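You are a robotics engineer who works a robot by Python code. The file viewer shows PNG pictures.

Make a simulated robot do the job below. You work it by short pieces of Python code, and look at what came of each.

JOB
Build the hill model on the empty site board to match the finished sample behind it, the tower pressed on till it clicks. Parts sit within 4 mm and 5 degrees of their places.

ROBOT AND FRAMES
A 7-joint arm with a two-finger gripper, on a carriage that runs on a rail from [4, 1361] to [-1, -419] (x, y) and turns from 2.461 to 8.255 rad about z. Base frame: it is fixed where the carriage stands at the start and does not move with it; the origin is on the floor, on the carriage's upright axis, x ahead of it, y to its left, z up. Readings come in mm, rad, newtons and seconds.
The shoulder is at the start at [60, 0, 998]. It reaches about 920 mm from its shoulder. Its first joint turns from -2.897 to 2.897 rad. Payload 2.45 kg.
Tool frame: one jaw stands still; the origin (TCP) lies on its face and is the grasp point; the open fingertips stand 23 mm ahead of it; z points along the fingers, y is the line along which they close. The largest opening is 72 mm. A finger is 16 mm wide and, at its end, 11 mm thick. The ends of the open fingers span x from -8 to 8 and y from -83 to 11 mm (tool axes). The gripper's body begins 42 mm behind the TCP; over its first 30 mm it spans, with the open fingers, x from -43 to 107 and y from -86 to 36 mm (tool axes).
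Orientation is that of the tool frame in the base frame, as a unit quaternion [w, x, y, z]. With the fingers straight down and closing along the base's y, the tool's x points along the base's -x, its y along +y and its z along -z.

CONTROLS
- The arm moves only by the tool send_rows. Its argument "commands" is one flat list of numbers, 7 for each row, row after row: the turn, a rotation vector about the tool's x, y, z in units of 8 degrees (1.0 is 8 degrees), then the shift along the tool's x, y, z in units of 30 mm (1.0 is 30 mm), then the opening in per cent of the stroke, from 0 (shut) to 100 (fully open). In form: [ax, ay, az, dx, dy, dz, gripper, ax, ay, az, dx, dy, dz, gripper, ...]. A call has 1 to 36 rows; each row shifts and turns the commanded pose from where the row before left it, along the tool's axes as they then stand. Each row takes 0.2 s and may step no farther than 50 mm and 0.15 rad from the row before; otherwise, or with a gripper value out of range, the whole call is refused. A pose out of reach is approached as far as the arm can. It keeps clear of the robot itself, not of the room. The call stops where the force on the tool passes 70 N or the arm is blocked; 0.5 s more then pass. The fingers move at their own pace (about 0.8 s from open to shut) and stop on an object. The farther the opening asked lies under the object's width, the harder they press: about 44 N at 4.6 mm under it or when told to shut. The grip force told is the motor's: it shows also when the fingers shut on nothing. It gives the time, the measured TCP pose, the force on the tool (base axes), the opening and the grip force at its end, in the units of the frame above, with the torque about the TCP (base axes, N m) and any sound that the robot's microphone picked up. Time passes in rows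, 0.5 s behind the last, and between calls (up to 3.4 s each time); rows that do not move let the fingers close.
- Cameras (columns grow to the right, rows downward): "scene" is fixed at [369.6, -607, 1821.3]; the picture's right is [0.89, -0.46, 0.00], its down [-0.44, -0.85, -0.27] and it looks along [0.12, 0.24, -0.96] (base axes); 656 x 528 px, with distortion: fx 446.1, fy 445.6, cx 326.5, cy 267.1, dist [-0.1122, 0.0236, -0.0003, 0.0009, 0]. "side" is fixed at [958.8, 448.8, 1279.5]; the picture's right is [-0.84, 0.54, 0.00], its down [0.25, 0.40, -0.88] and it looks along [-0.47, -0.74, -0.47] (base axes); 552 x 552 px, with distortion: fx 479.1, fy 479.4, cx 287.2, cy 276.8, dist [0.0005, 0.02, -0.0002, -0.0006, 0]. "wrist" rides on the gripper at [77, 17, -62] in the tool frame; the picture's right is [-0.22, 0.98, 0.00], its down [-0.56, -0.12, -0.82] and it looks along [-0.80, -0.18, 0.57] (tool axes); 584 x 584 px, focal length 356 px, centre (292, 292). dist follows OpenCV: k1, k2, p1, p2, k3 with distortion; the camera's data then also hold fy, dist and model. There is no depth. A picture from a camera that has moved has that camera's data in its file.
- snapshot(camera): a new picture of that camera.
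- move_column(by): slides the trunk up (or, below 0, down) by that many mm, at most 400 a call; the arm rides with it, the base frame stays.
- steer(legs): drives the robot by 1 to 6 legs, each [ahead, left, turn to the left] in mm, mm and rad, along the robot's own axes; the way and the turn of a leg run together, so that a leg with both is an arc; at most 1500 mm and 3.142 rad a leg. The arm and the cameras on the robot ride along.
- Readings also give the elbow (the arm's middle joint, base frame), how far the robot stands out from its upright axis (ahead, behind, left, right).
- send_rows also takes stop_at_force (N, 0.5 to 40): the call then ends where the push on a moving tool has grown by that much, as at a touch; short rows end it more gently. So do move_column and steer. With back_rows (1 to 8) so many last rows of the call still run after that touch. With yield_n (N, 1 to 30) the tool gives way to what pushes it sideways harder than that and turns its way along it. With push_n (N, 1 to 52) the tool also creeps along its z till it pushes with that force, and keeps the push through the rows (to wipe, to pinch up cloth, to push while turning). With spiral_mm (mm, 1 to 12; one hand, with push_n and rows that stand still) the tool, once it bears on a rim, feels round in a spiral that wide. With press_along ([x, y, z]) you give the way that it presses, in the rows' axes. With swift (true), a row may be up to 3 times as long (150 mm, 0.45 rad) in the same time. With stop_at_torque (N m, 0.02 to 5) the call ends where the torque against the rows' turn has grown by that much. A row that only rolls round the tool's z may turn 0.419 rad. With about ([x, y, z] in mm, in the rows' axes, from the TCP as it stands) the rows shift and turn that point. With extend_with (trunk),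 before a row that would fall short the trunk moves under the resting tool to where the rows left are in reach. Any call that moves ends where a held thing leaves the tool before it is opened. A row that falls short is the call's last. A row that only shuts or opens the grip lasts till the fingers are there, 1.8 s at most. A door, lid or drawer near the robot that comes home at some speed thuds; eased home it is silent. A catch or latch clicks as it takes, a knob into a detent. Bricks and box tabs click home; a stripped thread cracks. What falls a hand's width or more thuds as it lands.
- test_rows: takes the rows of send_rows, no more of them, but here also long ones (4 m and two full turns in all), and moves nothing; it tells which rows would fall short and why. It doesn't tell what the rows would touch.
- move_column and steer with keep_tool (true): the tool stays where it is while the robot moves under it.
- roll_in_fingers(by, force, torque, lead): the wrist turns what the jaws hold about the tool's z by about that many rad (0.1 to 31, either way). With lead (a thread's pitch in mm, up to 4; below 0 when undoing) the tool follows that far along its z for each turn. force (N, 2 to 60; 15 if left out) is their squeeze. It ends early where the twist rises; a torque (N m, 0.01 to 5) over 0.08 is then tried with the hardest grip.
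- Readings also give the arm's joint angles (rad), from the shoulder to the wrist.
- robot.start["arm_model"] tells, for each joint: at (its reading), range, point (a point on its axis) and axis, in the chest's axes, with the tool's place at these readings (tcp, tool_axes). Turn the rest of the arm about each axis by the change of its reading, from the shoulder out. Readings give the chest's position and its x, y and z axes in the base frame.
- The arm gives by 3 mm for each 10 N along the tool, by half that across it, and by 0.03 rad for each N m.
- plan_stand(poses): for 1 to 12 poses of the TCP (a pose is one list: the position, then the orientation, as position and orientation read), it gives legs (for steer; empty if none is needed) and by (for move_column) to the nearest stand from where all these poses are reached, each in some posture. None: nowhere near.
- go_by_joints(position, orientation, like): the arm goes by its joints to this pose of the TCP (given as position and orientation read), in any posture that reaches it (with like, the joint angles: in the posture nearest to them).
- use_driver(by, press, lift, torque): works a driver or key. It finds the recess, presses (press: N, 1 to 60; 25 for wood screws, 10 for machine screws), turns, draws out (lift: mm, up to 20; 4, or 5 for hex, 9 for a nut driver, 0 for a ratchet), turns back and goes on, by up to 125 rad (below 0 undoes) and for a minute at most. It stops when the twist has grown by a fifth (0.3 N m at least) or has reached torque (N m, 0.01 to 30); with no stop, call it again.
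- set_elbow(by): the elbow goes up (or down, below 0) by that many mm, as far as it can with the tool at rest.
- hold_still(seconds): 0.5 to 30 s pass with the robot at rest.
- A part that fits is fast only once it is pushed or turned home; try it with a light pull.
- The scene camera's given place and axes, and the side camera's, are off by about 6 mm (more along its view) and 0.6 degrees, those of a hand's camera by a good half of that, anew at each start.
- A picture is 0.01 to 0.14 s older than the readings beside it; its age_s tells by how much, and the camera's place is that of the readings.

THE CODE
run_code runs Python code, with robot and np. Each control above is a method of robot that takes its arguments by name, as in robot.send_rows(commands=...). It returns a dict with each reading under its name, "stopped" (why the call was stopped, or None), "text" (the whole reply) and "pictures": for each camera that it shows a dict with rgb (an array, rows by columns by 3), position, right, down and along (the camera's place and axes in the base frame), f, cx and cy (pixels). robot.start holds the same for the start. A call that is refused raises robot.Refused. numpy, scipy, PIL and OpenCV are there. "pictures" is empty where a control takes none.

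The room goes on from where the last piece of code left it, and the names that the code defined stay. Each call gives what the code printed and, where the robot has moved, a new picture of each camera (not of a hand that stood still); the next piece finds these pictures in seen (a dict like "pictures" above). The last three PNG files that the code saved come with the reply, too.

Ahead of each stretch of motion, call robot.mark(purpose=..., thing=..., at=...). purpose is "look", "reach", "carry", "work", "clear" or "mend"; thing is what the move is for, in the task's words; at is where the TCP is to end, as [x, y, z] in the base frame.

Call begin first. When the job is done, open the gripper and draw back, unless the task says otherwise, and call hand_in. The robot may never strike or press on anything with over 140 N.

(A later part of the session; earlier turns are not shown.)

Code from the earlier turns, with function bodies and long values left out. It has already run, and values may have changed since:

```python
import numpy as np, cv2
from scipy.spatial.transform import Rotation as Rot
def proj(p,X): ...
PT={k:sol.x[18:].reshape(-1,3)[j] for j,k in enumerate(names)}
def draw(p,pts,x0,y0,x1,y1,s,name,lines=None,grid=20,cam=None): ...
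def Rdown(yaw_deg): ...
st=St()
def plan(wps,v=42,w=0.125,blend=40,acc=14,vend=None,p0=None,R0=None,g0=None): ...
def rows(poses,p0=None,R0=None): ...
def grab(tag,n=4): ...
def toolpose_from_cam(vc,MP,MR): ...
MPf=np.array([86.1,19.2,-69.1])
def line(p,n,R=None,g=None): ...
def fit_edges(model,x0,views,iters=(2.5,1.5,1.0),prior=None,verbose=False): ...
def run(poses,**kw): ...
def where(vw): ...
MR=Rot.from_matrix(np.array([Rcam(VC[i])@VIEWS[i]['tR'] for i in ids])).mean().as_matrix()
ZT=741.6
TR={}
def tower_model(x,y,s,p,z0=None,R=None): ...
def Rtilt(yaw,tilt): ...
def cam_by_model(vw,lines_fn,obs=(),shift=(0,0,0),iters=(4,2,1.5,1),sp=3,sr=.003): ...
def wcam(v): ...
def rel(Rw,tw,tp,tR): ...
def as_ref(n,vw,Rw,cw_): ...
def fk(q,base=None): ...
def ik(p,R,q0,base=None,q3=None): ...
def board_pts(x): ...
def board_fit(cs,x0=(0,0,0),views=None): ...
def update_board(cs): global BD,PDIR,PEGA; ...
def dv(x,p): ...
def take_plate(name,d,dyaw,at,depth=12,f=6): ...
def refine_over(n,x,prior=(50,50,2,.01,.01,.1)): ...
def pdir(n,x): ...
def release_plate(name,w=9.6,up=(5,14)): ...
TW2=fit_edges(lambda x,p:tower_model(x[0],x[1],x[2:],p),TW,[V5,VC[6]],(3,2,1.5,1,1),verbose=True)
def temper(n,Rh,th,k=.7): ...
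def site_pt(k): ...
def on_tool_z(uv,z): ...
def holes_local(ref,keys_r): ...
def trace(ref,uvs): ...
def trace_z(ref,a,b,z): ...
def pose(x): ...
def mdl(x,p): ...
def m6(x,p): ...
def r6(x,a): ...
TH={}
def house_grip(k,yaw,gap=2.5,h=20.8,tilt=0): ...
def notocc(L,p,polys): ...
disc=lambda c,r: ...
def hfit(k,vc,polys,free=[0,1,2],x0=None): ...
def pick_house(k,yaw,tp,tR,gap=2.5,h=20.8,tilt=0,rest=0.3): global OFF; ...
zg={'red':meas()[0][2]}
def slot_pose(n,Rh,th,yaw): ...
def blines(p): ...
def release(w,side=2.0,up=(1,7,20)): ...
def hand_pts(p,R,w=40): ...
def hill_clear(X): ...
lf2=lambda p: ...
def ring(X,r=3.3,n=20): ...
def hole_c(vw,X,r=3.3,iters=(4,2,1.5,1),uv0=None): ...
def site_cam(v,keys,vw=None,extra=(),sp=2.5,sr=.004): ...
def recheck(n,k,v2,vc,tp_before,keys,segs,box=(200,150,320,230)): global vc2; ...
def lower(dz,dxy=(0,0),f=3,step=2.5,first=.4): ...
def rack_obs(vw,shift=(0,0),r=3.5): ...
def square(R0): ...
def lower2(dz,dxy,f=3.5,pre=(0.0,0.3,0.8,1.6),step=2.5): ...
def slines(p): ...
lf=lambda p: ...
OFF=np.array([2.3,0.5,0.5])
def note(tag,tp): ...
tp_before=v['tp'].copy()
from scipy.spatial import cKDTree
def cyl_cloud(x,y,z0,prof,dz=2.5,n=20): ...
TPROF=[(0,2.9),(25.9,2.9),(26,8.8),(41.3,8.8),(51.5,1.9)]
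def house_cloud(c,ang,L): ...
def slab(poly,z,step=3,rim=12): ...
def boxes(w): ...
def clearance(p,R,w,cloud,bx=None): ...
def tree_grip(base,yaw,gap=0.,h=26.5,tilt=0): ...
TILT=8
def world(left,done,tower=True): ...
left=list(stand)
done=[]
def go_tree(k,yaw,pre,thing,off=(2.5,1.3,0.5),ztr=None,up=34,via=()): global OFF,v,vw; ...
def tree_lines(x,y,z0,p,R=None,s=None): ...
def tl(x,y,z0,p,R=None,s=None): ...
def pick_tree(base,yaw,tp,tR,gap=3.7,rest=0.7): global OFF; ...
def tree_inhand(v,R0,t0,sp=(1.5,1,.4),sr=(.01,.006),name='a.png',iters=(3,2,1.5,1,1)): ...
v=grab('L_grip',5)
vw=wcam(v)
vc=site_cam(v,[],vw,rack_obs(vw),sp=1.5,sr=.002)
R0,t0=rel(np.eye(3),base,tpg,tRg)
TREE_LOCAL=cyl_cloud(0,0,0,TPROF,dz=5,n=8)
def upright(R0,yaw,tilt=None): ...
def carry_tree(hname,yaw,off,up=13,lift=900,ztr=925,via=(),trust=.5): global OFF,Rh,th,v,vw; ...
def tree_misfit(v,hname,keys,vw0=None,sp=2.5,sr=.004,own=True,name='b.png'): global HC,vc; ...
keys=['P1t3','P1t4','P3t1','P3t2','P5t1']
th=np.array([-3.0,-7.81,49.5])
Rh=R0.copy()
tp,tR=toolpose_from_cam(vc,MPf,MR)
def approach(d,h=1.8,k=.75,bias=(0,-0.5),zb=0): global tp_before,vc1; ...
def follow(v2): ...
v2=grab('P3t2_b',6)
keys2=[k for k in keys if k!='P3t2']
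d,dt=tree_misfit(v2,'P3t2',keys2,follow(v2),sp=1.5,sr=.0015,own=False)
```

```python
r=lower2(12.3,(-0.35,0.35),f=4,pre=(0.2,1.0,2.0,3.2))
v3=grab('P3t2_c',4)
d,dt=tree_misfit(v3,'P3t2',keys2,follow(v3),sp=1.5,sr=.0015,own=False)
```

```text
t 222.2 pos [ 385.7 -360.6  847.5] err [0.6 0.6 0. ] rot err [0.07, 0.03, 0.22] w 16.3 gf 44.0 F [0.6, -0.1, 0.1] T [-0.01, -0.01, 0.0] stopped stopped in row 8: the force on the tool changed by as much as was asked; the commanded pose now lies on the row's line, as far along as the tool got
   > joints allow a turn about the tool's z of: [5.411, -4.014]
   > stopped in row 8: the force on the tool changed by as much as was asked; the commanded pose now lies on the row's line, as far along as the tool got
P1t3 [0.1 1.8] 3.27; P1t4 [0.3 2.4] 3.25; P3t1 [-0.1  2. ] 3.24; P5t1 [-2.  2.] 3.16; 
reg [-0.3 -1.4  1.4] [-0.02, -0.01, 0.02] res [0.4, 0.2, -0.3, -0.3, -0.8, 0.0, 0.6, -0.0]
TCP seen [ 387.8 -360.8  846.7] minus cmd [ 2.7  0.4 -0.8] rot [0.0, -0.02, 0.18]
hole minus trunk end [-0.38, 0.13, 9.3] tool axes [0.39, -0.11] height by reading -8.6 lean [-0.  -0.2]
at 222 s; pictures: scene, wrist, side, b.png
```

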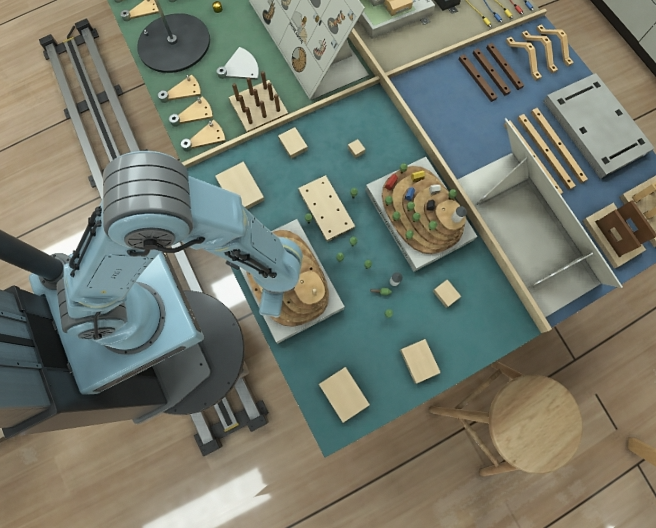

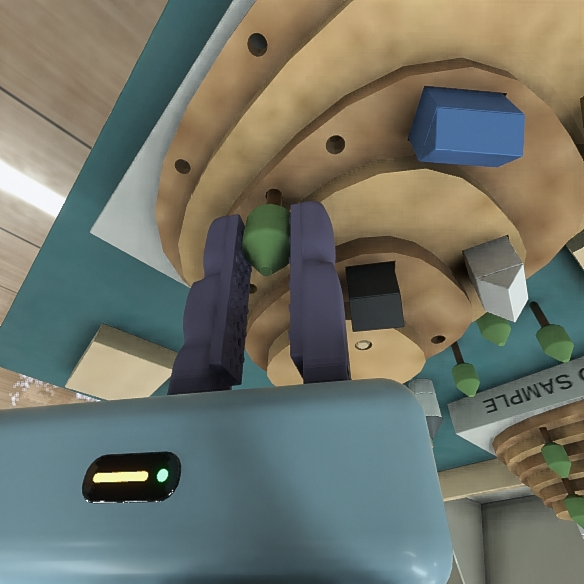

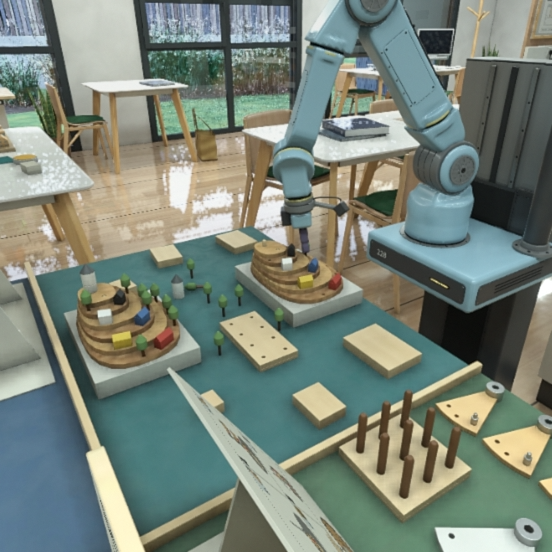

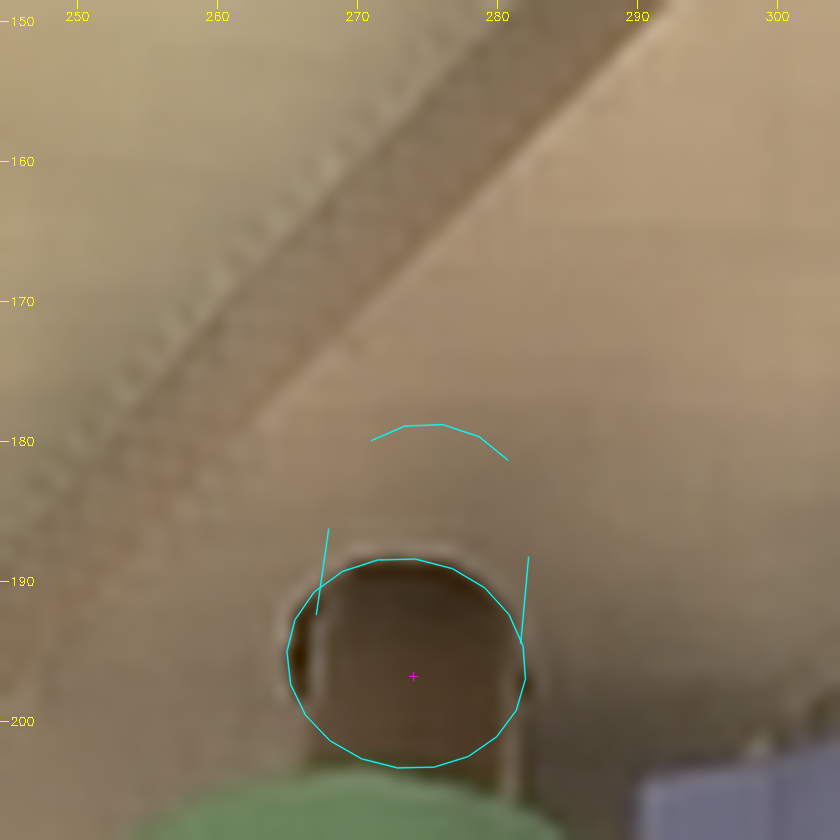

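```python
done.append('P3t2')
def rel_tree(): return release(24.0,side=2.8,up=(1,9,24,42))
go_tree('t2',-110,rel_tree(),'tree',off=(2.0,2.0,0.5),ztr=910)
def fit_tree(k,vc):
    x=fit_edges(lambda x,p:[l for l in tl(x[0],x[1],ZT,p)],TR[k],[vc],(4,2.5,1.5,1),verbose=True); print(k,x.round(2),(x-TR[k]).round(2))
    q=dict(vc); q['rgb']=(255*(np.clip(vc['f32'],0,255)/255)**0.6).astype(np.uint8)
    draw(q,[],215,120,325,240,7,'a.png',tl(x[0],x[1],ZT,vc),10); return np.r_[x,ZT]
obs=rack_obs(vw); vc=site_cam(v,[],vw,obs,sp=1.5,sr=.002) if obs else vw; tp,tR=where(vc)
base=fit_tree('t2',vc)
```

```text
every row is in reach 17 [27, 38, 37, 34, 32, 41, 41, 56, 81, 91, 94, 84, 76, 55, 32, 19, 14]
t 223.8 pos [ 384.8 -358.1  889.5] err [-1.9  0.8 -0. ] rot err [0.21, 0.12, -0.03] w 24.3 gf 0.0 F [-0.1, 0.8, 0.5] T [-0.01, -0.01, 0.02] stopped None
   > joints allow a turn about the tool's z of: [5.411, -4.014]
t 227.5 pos [ 680.7 -227.   827.2] err [-1.1  0.   1.8] rot err [0.15, -0.02, -0.0] w 24.3 gf 0.1 F [0.0, 0.5, -0.2] T [-0.01, -0.01, 0.03] stopped None
   > joints allow a turn about the tool's z of: [2.793, -5.236]
2 [0.5 0.3] 3.46; 3 [0.7 0.3] 3.41; 4 [-1.4  0.7] 3.59; 5 [0.8 0.4] 3.51; 6 [0.9 0.3] 3.47; 7 [ 1.3 -0.8] 2.6; 8 [0.8 0.3] 3.42; 
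reg [-1.1 -0.3 -0.4] [0.01, -0.01, 0.05] res [0.0, -0.1, -0.0, 0.2, 2.8, -0.4, 0.1, -0.0, -0.1, 0.4, -2.0, -0.7, 0.1, 0.4]
TCP seen [ 682.5 -225.6  826.3] minus cmd [0.7 1.4 0.9] rot [0.08, -0.02, 0.05]
median res 0.2
t2 [ 673.2 -217.8] [-0.2 -0. ]
at 228 s; pictures: scene, wrist, side, a.png
```

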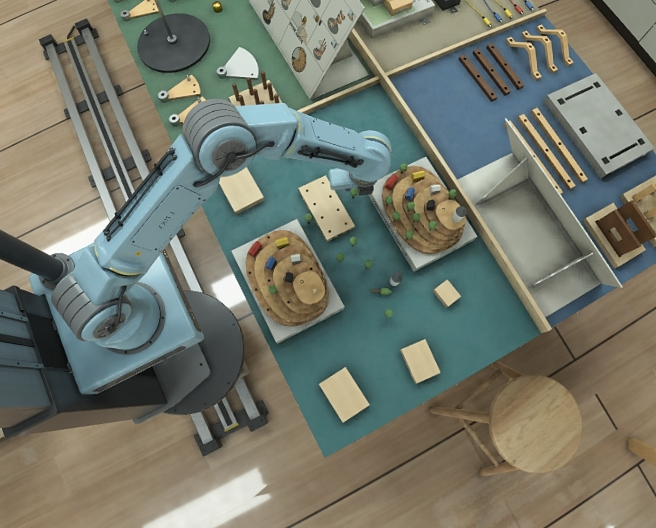

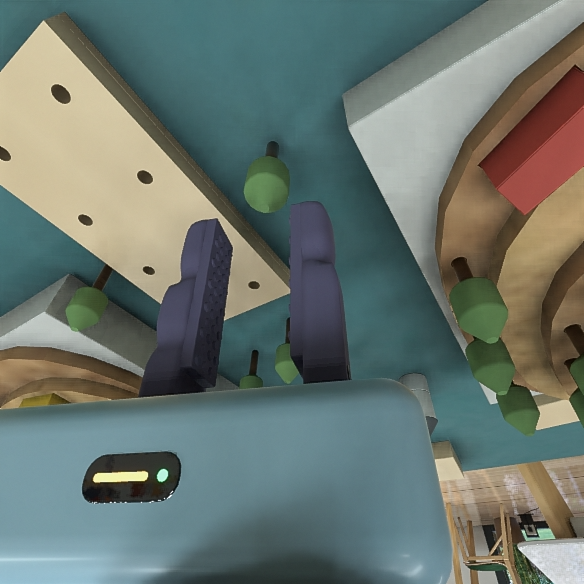

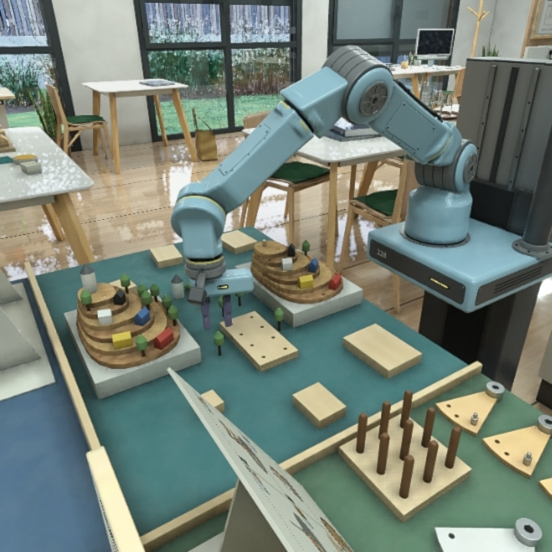

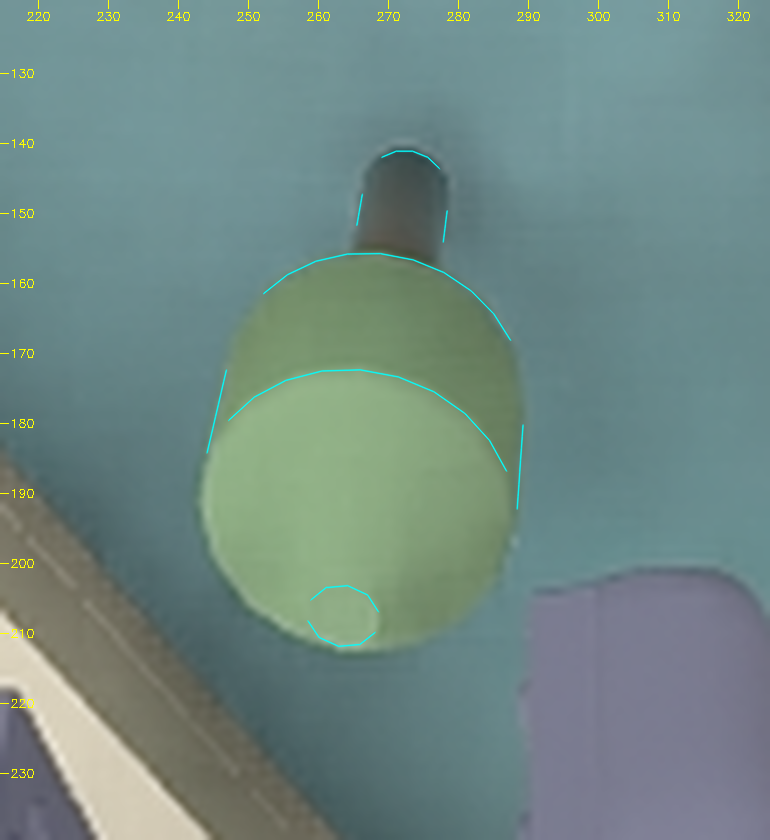

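```python
def hidden(uv): return (uv[1]>190 and 130<uv[0]<360) or uv[1]>365
def rack_obs(vw,shift=(0,0),r=3.45):
    obs=[]
    for i in range(1,9):
        X=PT['r%d'%i]; uv=proj(vw,X)[0]+shift
        if 14<uv[0]<570 and 16<uv[1] and not hidden(uv) and ((vw['along']@(X-vw['position']))>0):
            u,x=hole_c(vw,X,r,uv0=uv)
            if abs(x[2]-r)<.25: obs.append((X,u)); print(i,(x[:2]-X[:2]).round(2),x[2].round(2),end='; ')
    return obs
def grip_tree(k,yaw,base,tp,tR,others=()):
    global v,vw,vc,R0,t0,Rh,th
    gap=(st.last['width']-17.8)/2
    pick_tree(base,yaw,tp,tR,gap=gap,rest=0.3); left.remove(k)
    v=grab(k+'_grip',6); vw=wcam(v); zg['tree']=v['tp'][2]
    obs=rack_obs(vw); vc=site_cam(v,[],vw,obs,sp=1.2,sr=.002) if obs else vw
    tpg,tRg=where(vc); R0,t0=rel(np.eye(3),base,tpg,tRg); print(t0); t0[1]=-7.8
    Rh,th=tree_inhand(v,R0,t0)
grip_tree('t2',-110,base,tp,tR)
```

```text
t 230.1 pos [ 679.  -226.5  789.5] err [-0.9 -1.2 -1.5] rot err [0.19, -0.03, 0.02] w 16.4 gf 44.4 F [0.0, 0.4, 0.3] T [0.02, 0.0, -0.01] stopped None
   > mean force: [-0.32, 0.13, 0.23]
   > joints allow a turn about the tool's z of: [2.443, -5.236]
2 [0.7 0.5] 3.45; 5 [0.7 0.4] 3.49; 6 [0.9 0.5] 3.46; 
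reg [-0.5 -0.4  0.3] [-0.01, -0.01, 0.02] res [0.3, -0.1, -0.0, -0.1, -0.2, 0.3]
TCP seen [ 680.6 -225.   791.1] minus cmd [0.6 0.4 0.2] rot [0.09, -0.03, 0.03]
[-2.8 -9.4 49.6]
median res 0.23
shift [-0.23, -0.1, -0.31] [0.33, 0.29] trunk end in tool [-2.87, -8.1, 49.34]
at 230 s; pictures: scene, wrist, side, a.png
```

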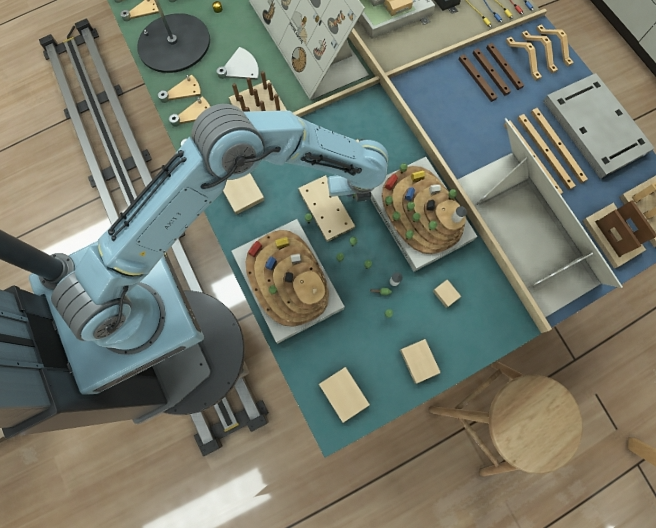

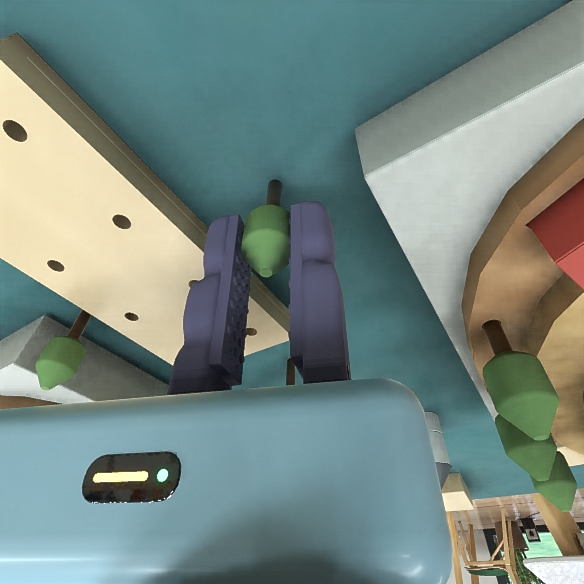

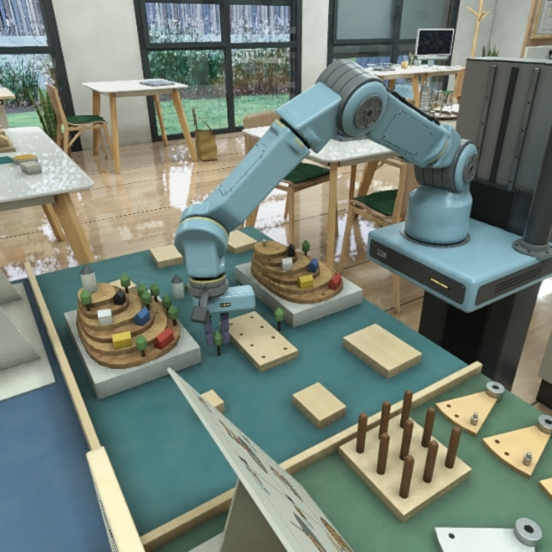

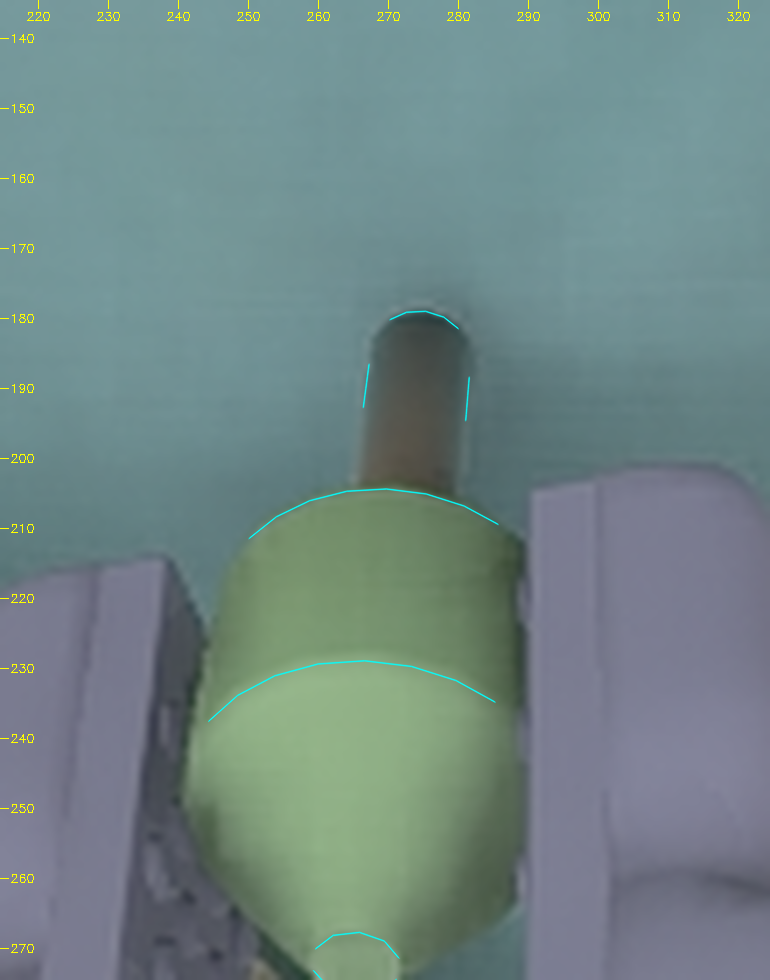

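```python
def carry_tree(hname,yaw,off,up=13,lift=900,ztr=925,via=(),trust=.3,cmin=3.5):
    global OFF,v,vw,Rh,th
    Rh=Rot.from_rotvec(Rot.from_matrix(Rh@R0.T).as_rotvec()*trust).as_matrix()@R0
    Rt=upright(Rh,yaw); off=np.array(off); pt=TH[hname]-Rt@th; hov=pt-off+[0,0,up]
    ps=plan([(np.r_[st.p[:2],lift],None,None)]+list(via)+[(np.r_[hov[:2],max(ztr,hov[2]+45)],Rt,None),(hov,Rt,None)],blend=30,v=38,acc=9)
    cl=world(left,done); kd=cKDTree(cl)
    c_=[min(clearance(p+off,R,17,cl),kd.query(TREE_LOCAL@(R@Rh).T+p+off+R@th)[0].min()) for p,R,g_ in ps]; t=robot.test_rows(commands=rows(ps))['text']
    print(t,len(ps),np.round(c_).astype(int).tolist()); assert 'every row' in t and min(c_)>cmin
    robot.mark(purpose='carry',thing='tree',at=[float(a) for a in pt-[0,0,10]]); run(ps); OFF=off.copy()
    v=grab(hname+'_over',6); vw=wcam(v)
    tree_inhand(v,Rh,th,sp=(.5,.5,.2),sr=(.002,.002),name=None,iters=(1.5,1))
    q=dict(vw); q['rgb']=(255*(np.clip(vw['f32'],0,255)/255)**0.7).astype(np.uint8)
    draw(q,[TH[k] for k in TH],60,0,480,380,3,'a.png',[ring(TH[hname])],20)
carry_tree('P3t1',-113,(1.8,0,0),ztr=935)
```

```text
every row is in reach 17 [17, 22, 38, 57, 80, 99, 90, 81, 79, 52, 39, 42, 47, 30, 18, 15, 12]
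t 234.0 pos [ 385.5 -341.5  869.9] err [-0.4  0.3  1.1] rot err [0.18, 0.02, 0.09] w 16.4 gf 43.5 F [-0.8, -0.4, -0.4] T [0.01, 0.0, 0.03] stopped None
   > joints allow a turn about the tool's z of: [4.014, -5.585]
median res 0.22
shift [0.03, 0.18, -0.06] [0.05, 0.01] trunk end in tool [-2.84, -7.94, 49.28]
at 234 s; pictures: scene, wrist, side, a.png
```

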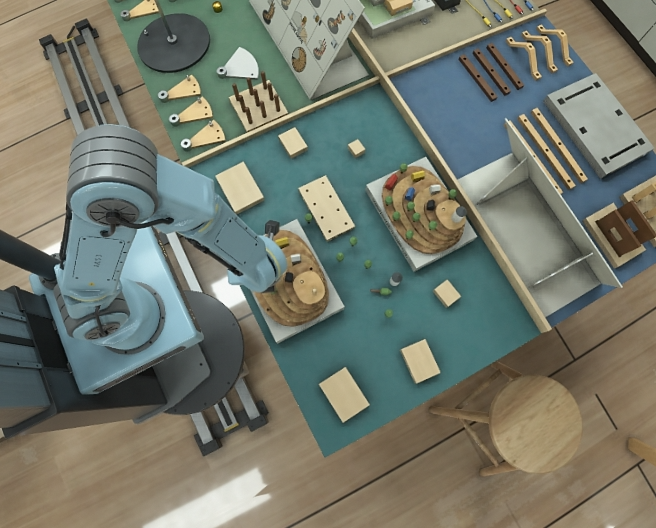

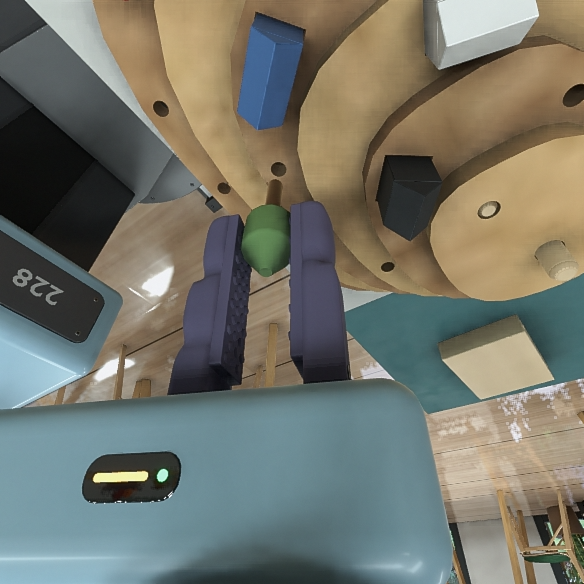

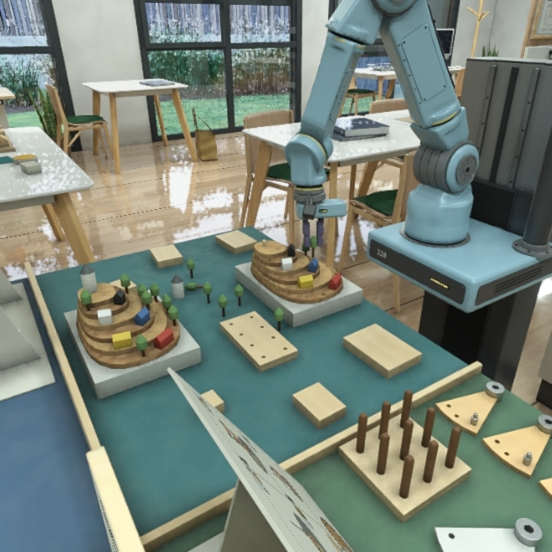

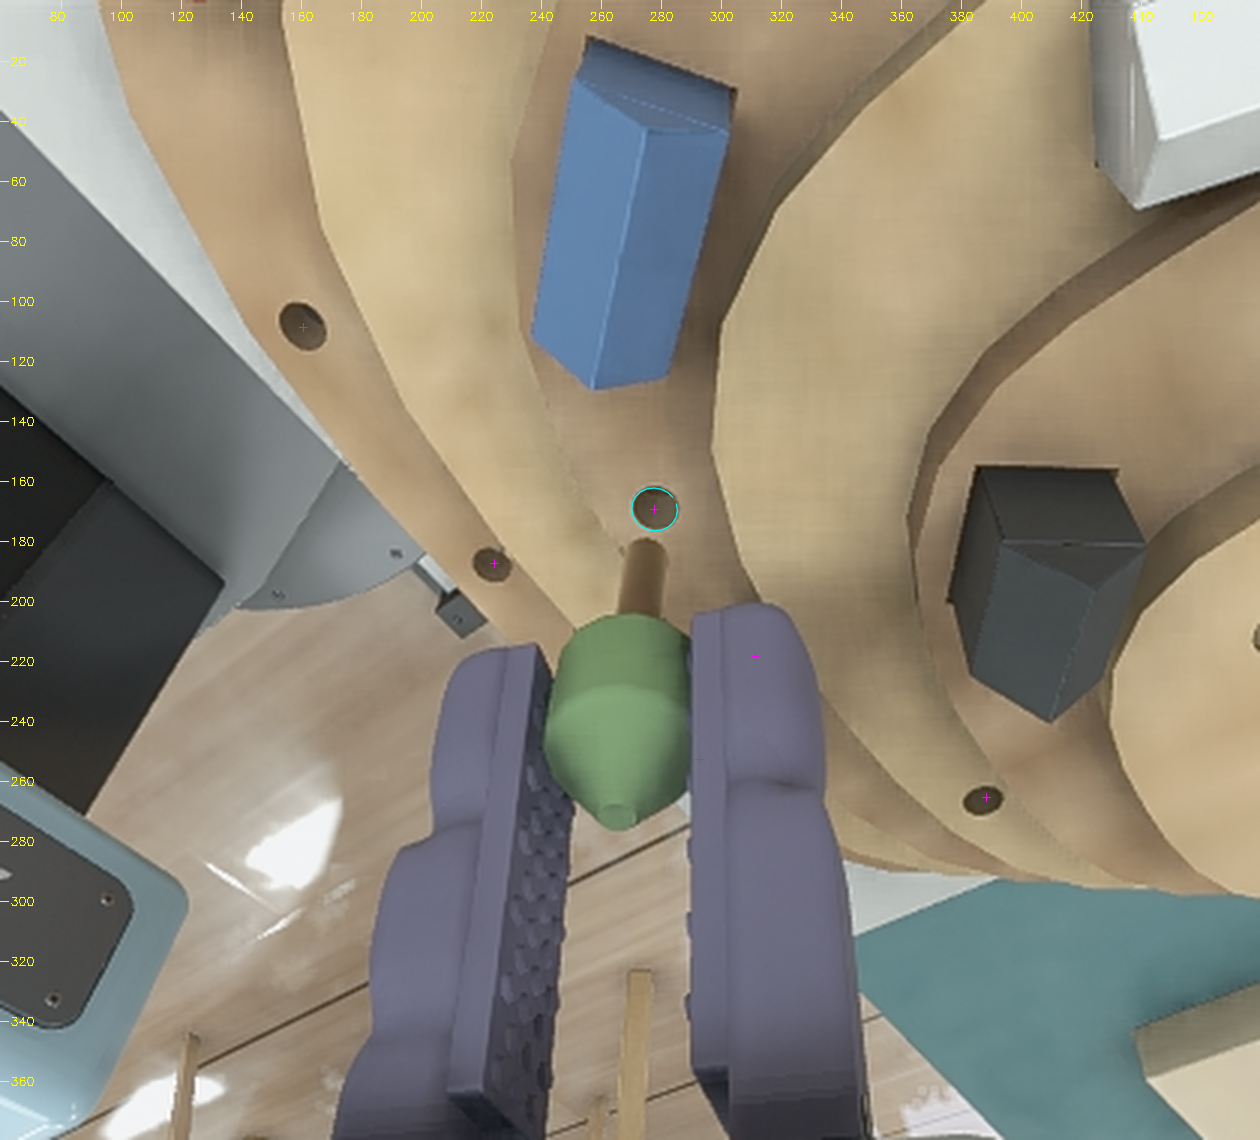

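```python
TH['P4t1'][:2]=[399.45,-403.8]
keys=['P1t2','P1t3','P3t1','P4t1','P5t1']
d,dt=tree_misfit(v,'P3t1',keys,name='a.png')
assert np.abs(d[:2]).max()<2.5 and 9<-d[2]<17
r=approach(d,bias=(0.2,-0.4))
v2=grab('P3t1_b',6)
keys2=['P1t2','P1t3','P4t1']
d,dt=tree_misfit(v2,'P3t1',keys2,follow(v2),sp=1.5,sr=.0015,own=False)
```

```text
P1t2 [-0.   0.1] 3.34; P1t3 [-0.6 -0. ] 3.31; P3t1 [0.3 0. ] 3.33; P4t1 [-0.2 -0.7] 3.31; P5t1 [ 1.6 -1.1] 3.37; 
reg [-0.7 -0.4 -2. ] [-0.01, 0.07, 0.06] res [-0.6, -0.5, 0.7, -0.2, 0.1, 0.8, 1.4, 0.4, -0.4, -0.1]
TCP seen [ 387.1 -341.5  867.6] minus cmd [ 1.2  0.4 -1.2] rot [0.08, 0.08, 0.11]
hole [0.2 0.3 0. ] 3.28
hole minus trunk end [0.82, -0.1, -11.8] tool axes [0.23, 0.8] height by reading 15.5 lean [ 0.1 -0.1]
t 235.1 pos [ 386.5 -343.2  858.1] err [-0.2 -0.9 -0.7] rot err [0.18, 0.02, 0.09] w 16.4 gf 43.5 F [0.3, -0.7, 0.0] T [0.01, 0.01, -0.01] stopped None
   > joints allow a turn about the tool's z of: [4.014, -5.585]
P1t2 [ 1.7 -0.7] 3.25; P1t3 [1.4 0.2] 3.29; P4t1 [0.7 1.7] 3.21; 
reg [-0.   0.8  2.6] [0.02, 0.01, 0.04] res [-0.5, 0.2, 0.3, -0.1, 0.1, -0.1]
TCP seen [ 388.1 -342.4  858.4] minus cmd [ 1.4 -0.1 -0.5] rot [0.1, 0.09, 0.15]
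hole minus trunk end [-0.15, 0.8, -2.56] tool axes [0.68, -0.45] height by reading 3.7 lean [ 0.1 -0.1]
at 235 s; pictures: scene, wrist, side, a.png, b.png
```

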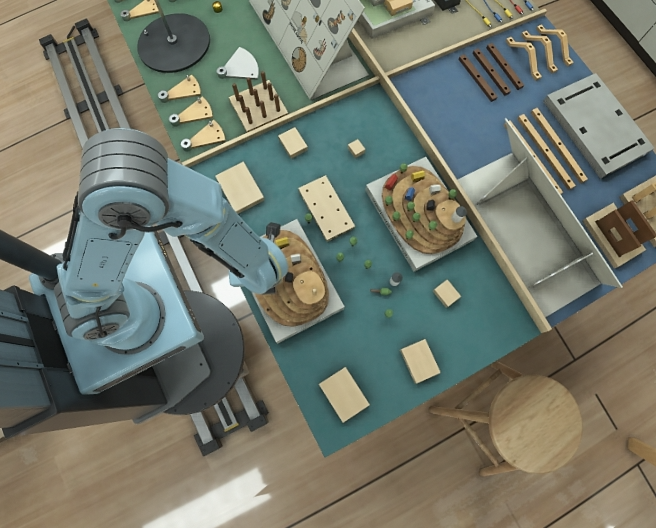

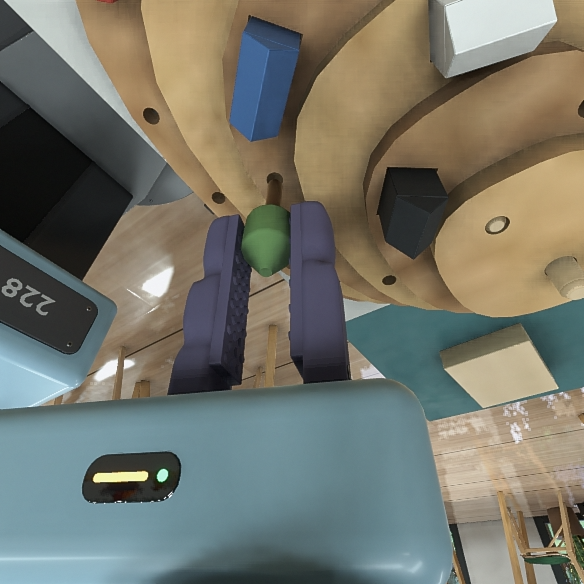

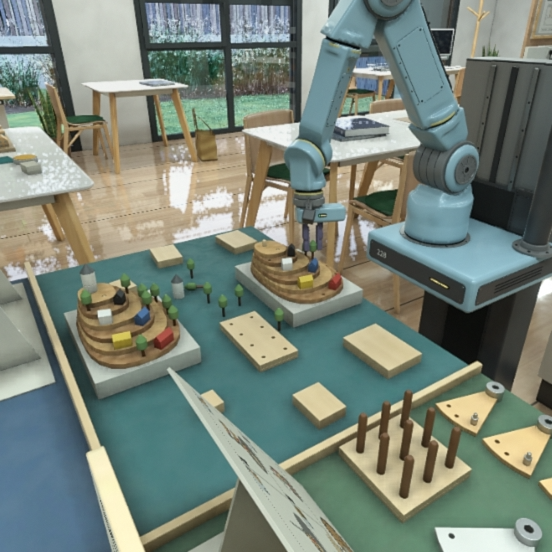

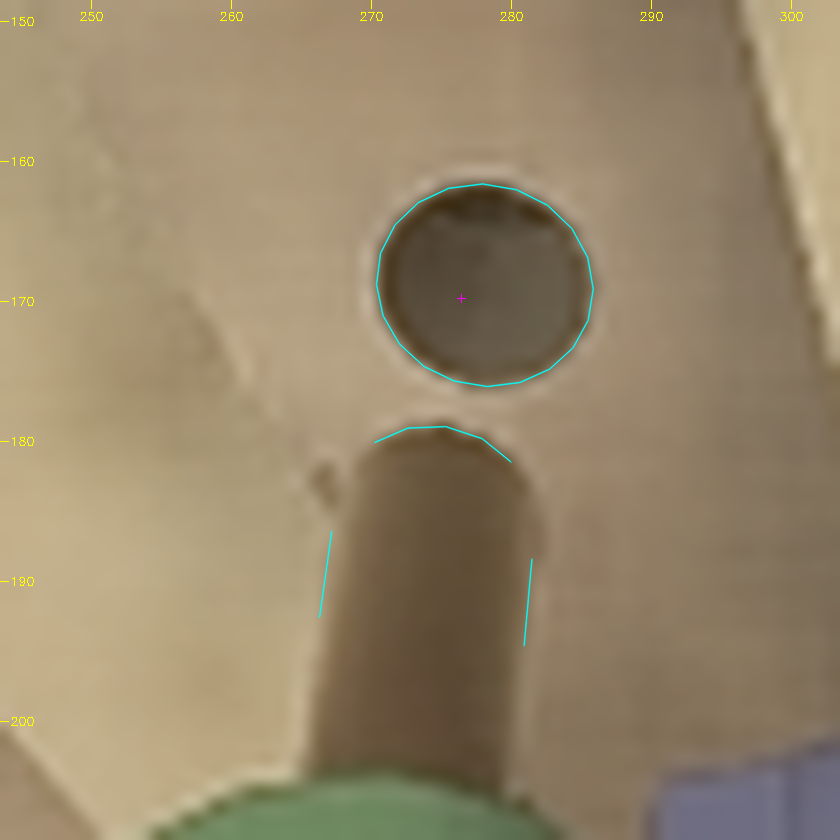

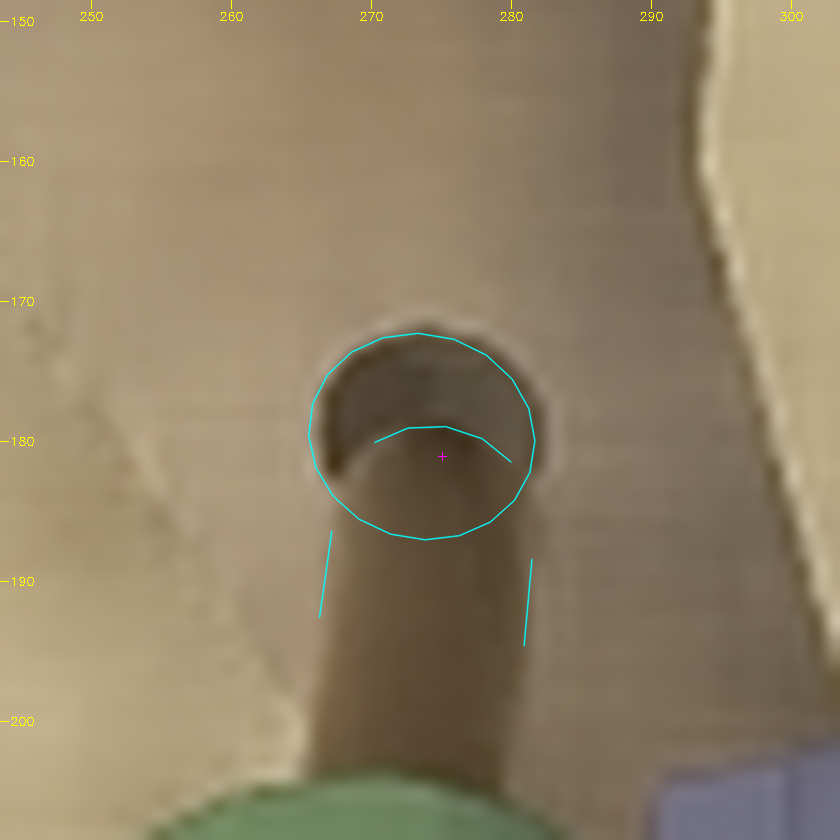

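```python
r=lower2(13.5,(0.45,-0.15),f=4,pre=(0.8,2.0,3.2,4.5))
v3=grab('P3t1_c',4)
d,dt=tree_misfit(v3,'P3t1',keys2,follow(v3),sp=1.5,sr=.0015,own=False)
```

```text
t 237.3 pos [ 387.3 -342.3  846.8] err [ 0.6 -0.5  0. ] rot err [0.07, -0.05, 0.18] w 16.4 gf 43.7 F [-0.2, -0.6, 0.2] T [-0.01, -0.01, -0.01] stopped stopped in row 8: the force on the tool changed by as much as was asked; the commanded pose now lies on the row's line, as far along as the tool got
   > joints allow a turn about the tool's z of: [4.014, -5.76]
   > stopped in row 8: the force on the tool changed by as much as was asked; the commanded pose now lies on the row's line, as far along as the tool got
P1t2 [ 2.6 -0. ] 3.26; P1t3 [2.1 0.9] 3.21; P4t1 [1.5 2.3] 3.22; 
reg [-0.9  0.2  2.3] [0.02, 0.02, 0.05] res [-0.6, 0.2, 0.6, -0.1, 0.0, -0.1]
TCP seen [ 388.1 -342.1  846.8] minus cmd [ 1.3 -0.3  0. ] rot [0.1, 0.1, 0.16]
hole minus trunk end [-0.11, 0.54, 8.98] tool axes [0.46, -0.31] height by reading -7.6 lean [ 0.1 -0.1]
at 237 s; pictures: scene, wrist, side, b.png
```

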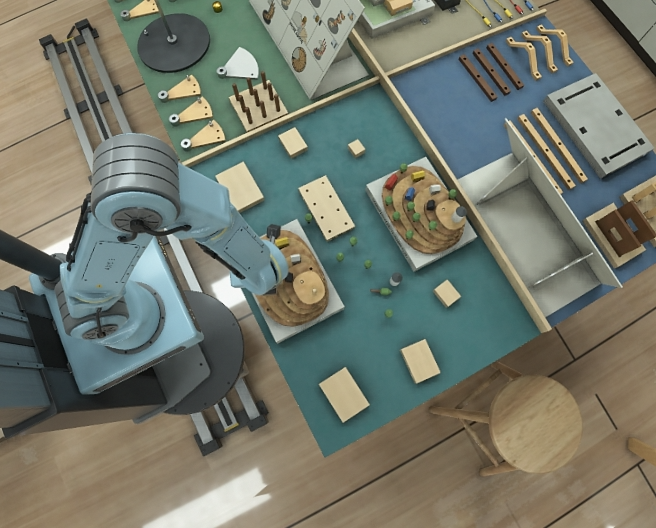

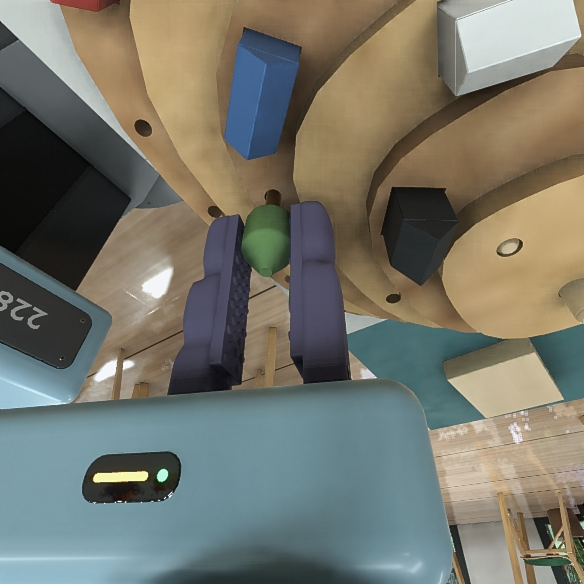

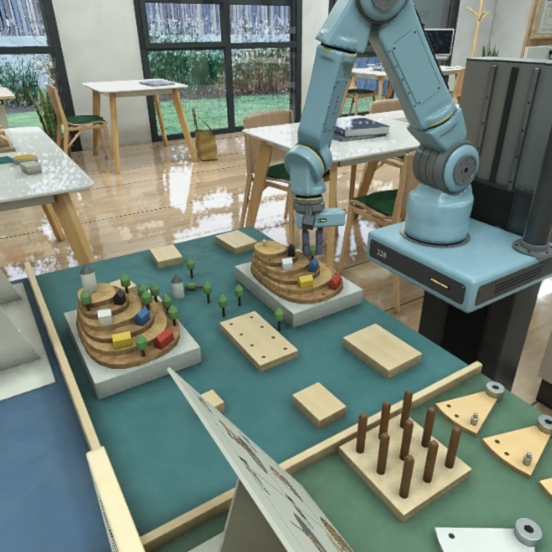

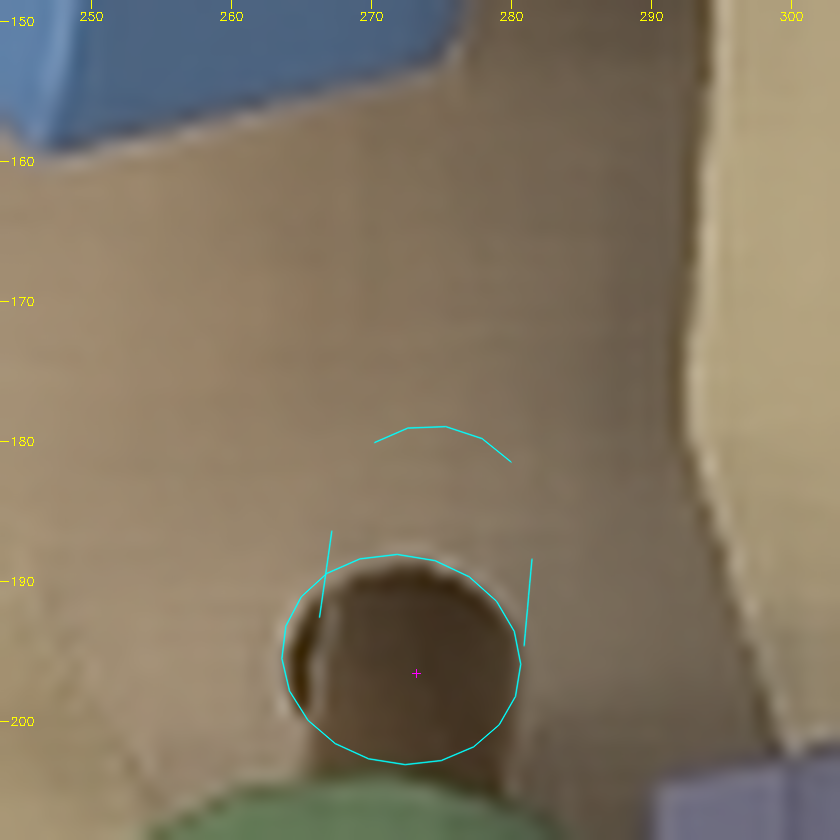

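```python
done.append('P3t1')
go_tree('t6',-10,rel_tree(),'tree',off=(3.5,1.2,0.3),ztr=915)
lf=lambda p:tower_model(TW2[0],TW2[1],TW2[2:],p)
def mat_cam(vw,trees=(),tower=False):
    obs=rack_obs(vw); vc=site_cam(v,[],vw,obs,sp=1.5,sr=.002) if len(obs)>=2 else vw
    return vc
vc=mat_cam(vw); tp,tR=where(vc)
base=fit_tree('t6',vc)
```

```text
every row is in reach 21 [26, 39, 42, 38, 37, 36, 35, 37, 41, 38, 44, 49, 57, 69, 84, 82, 76, 55, 33, 19, 14]
t 238.9 pos [ 387.5 -344.   890.1] err [-1.8 -1.1  1.3] rot err [0.14, -0.14, 0.08] w 24.4 gf 0.1 F [-0.8, -0.8, 0.5] T [-0.03, 0.0, -0.03] stopped None
   > joints allow a turn about the tool's z of: [4.014, -5.585]
t 243.6 pos [ 613.4 -390.6  826.8] err [-0.1 -1.1  1.2] rot err [0.23, 0.15, -0.13] w 24.4 gf 0.0 F [0.4, -0.8, 1.1] T [0.0, 0.02, 0.02] stopped None
   > joints allow a turn about the tool's z of: [5.061, -3.142]
TCP seen [ 616.4 -388.8  826.5] minus cmd [3.  0.7 0.9] rot [0.11, 0.08, -0.07]
median res 0.22
t6 [ 612.9 -400.9] [ 1.2 -1. ]
at 244 s; pictures: scene, wrist, side, a.png
```

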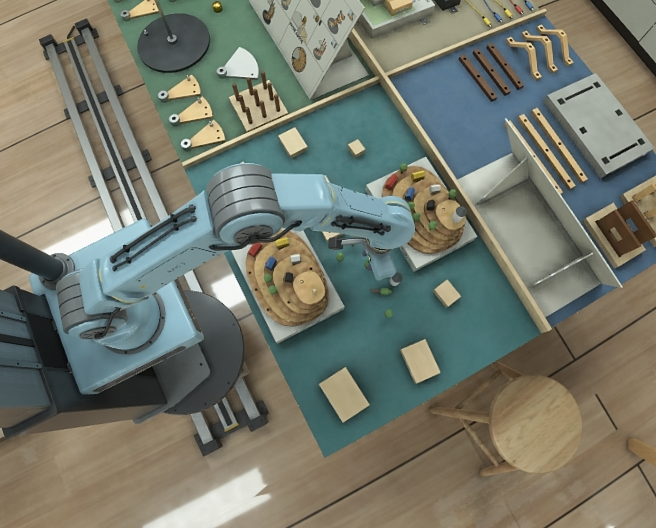

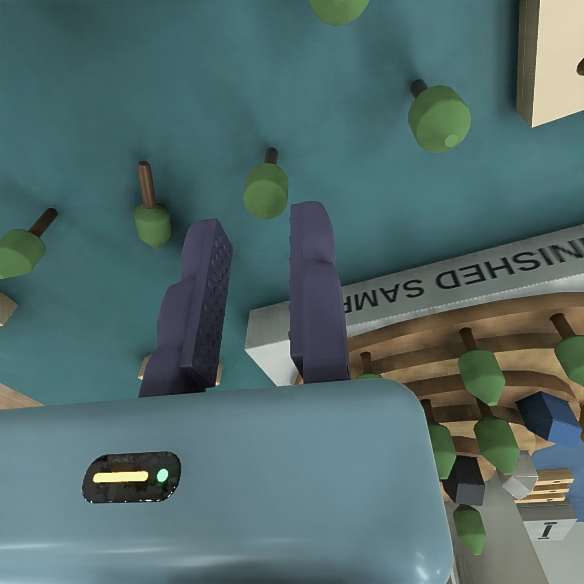

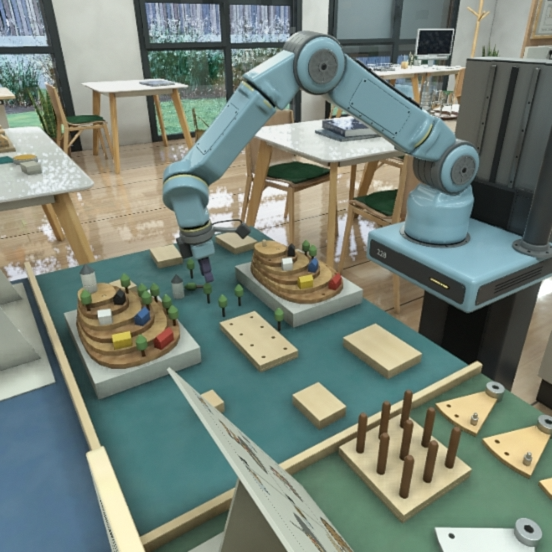

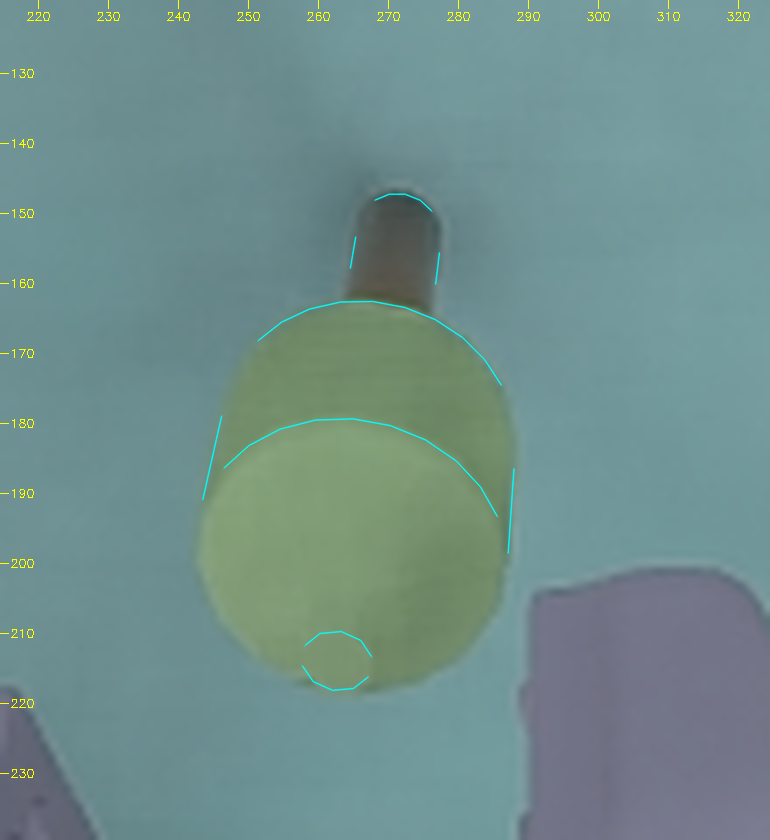

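```python
def vis_lines(L,p):
    out=[]
    for l in L:
        uv=proj(p,l); ok=np.array([not hidden(u) and 5<u[0]<579 and u[1]>5 for u in uv])&((l-p['position'])@p['along']>10)
        if ok.sum()>=3: out.append(l[ok])
    return out
def others_cam(vw,names,tower=True,shift=(0,0,0),own=None):
    lf=lambda p:vis_lines(sum([tl(*TR[k],ZT,p) for k in names],[])+(tower_model(TW2[0],TW2[1],TW2[2:],p) if tower else []),p)+(tl(*TR[own],ZT,p) if own else [])
    return cam_by_model(vw,lf,rack_obs(vw),shift=shift,iters=(3,2,1.5,1),sp=1.5,sr=.001)
vc=others_cam(vw,['t4','t8'],False,(-1,1,0),'t6'); tp,tR=where(vc)
base=fit_tree('t6',vc)
def grip_tree(k,yaw,base,tp,tR,others=(),tower=False):
    global v,vw,vc,R0,t0,Rh,th
    gap=(st.last['width']-17.8)/2
    pick_tree(base,yaw,tp,tR,gap=gap,rest=0.3); left.remove(k)
    v=grab(k+'_grip',6); vw=wcam(v); zg['tree']=v['tp'][2]
    try: vc=others_cam(vw,others,tower) if (others or tower) else site_cam(v,[],vw,rack_obs(vw),sp=1.2,sr=.002)
    except Exception as e: print('no registration',e); vc=vw
    tpg,tRg=where(vc); R0,t0=rel(np.eye(3),base,tpg,tRg); print(t0); t0[1]=-7.9
    Rh,th=tree_inhand(v,R0,t0)
assert np.abs(tp-st.p-OFF).max()<2.5
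grip_tree('t6',-10,base,tp,tR,['t4','t8'])
```

```text
cam shift [-0.5  1.  -1.1] [-0.08, -0.03, -0.15] med res 0.25
TCP seen [ 615.9 -388.1  825.5] minus cmd [ 2.4  1.4 -0.1] rot [0.03, 0.04, -0.21]
median res 0.19
t6 [ 611.9 -400. ] [ 0.2 -0.1]
t 246.2 pos [ 614.2 -392.3  793.5] err [-0.   0.7  1.5] rot err [0.24, 0.17, -0.24] w 16.4 gf 43.7 F [0.2, -0.1, -0.2] T [-0.02, 0.0, 0.0] stopped None
   > mean force: [0.11, -0.14, 0.12]
   > joints allow a turn about the tool's z of: [5.061, -3.142]
cam shift [0.5 0.1 0.1] [-0.01, -0.03, -0.12] med res 0.21
TCP seen [ 617.1 -391.4  793. ] minus cmd [2.9 1.6 1. ] rot [0.12, 0.05, -0.23]
[-3.6 -9.5 51.4]
median res 0.12
shift [0.35, 0.12, -0.68] [0.16, 0.02] trunk end in tool [-3.27, -7.87, 50.71]
at 246 s; pictures: scene, wrist, side, a.png
```

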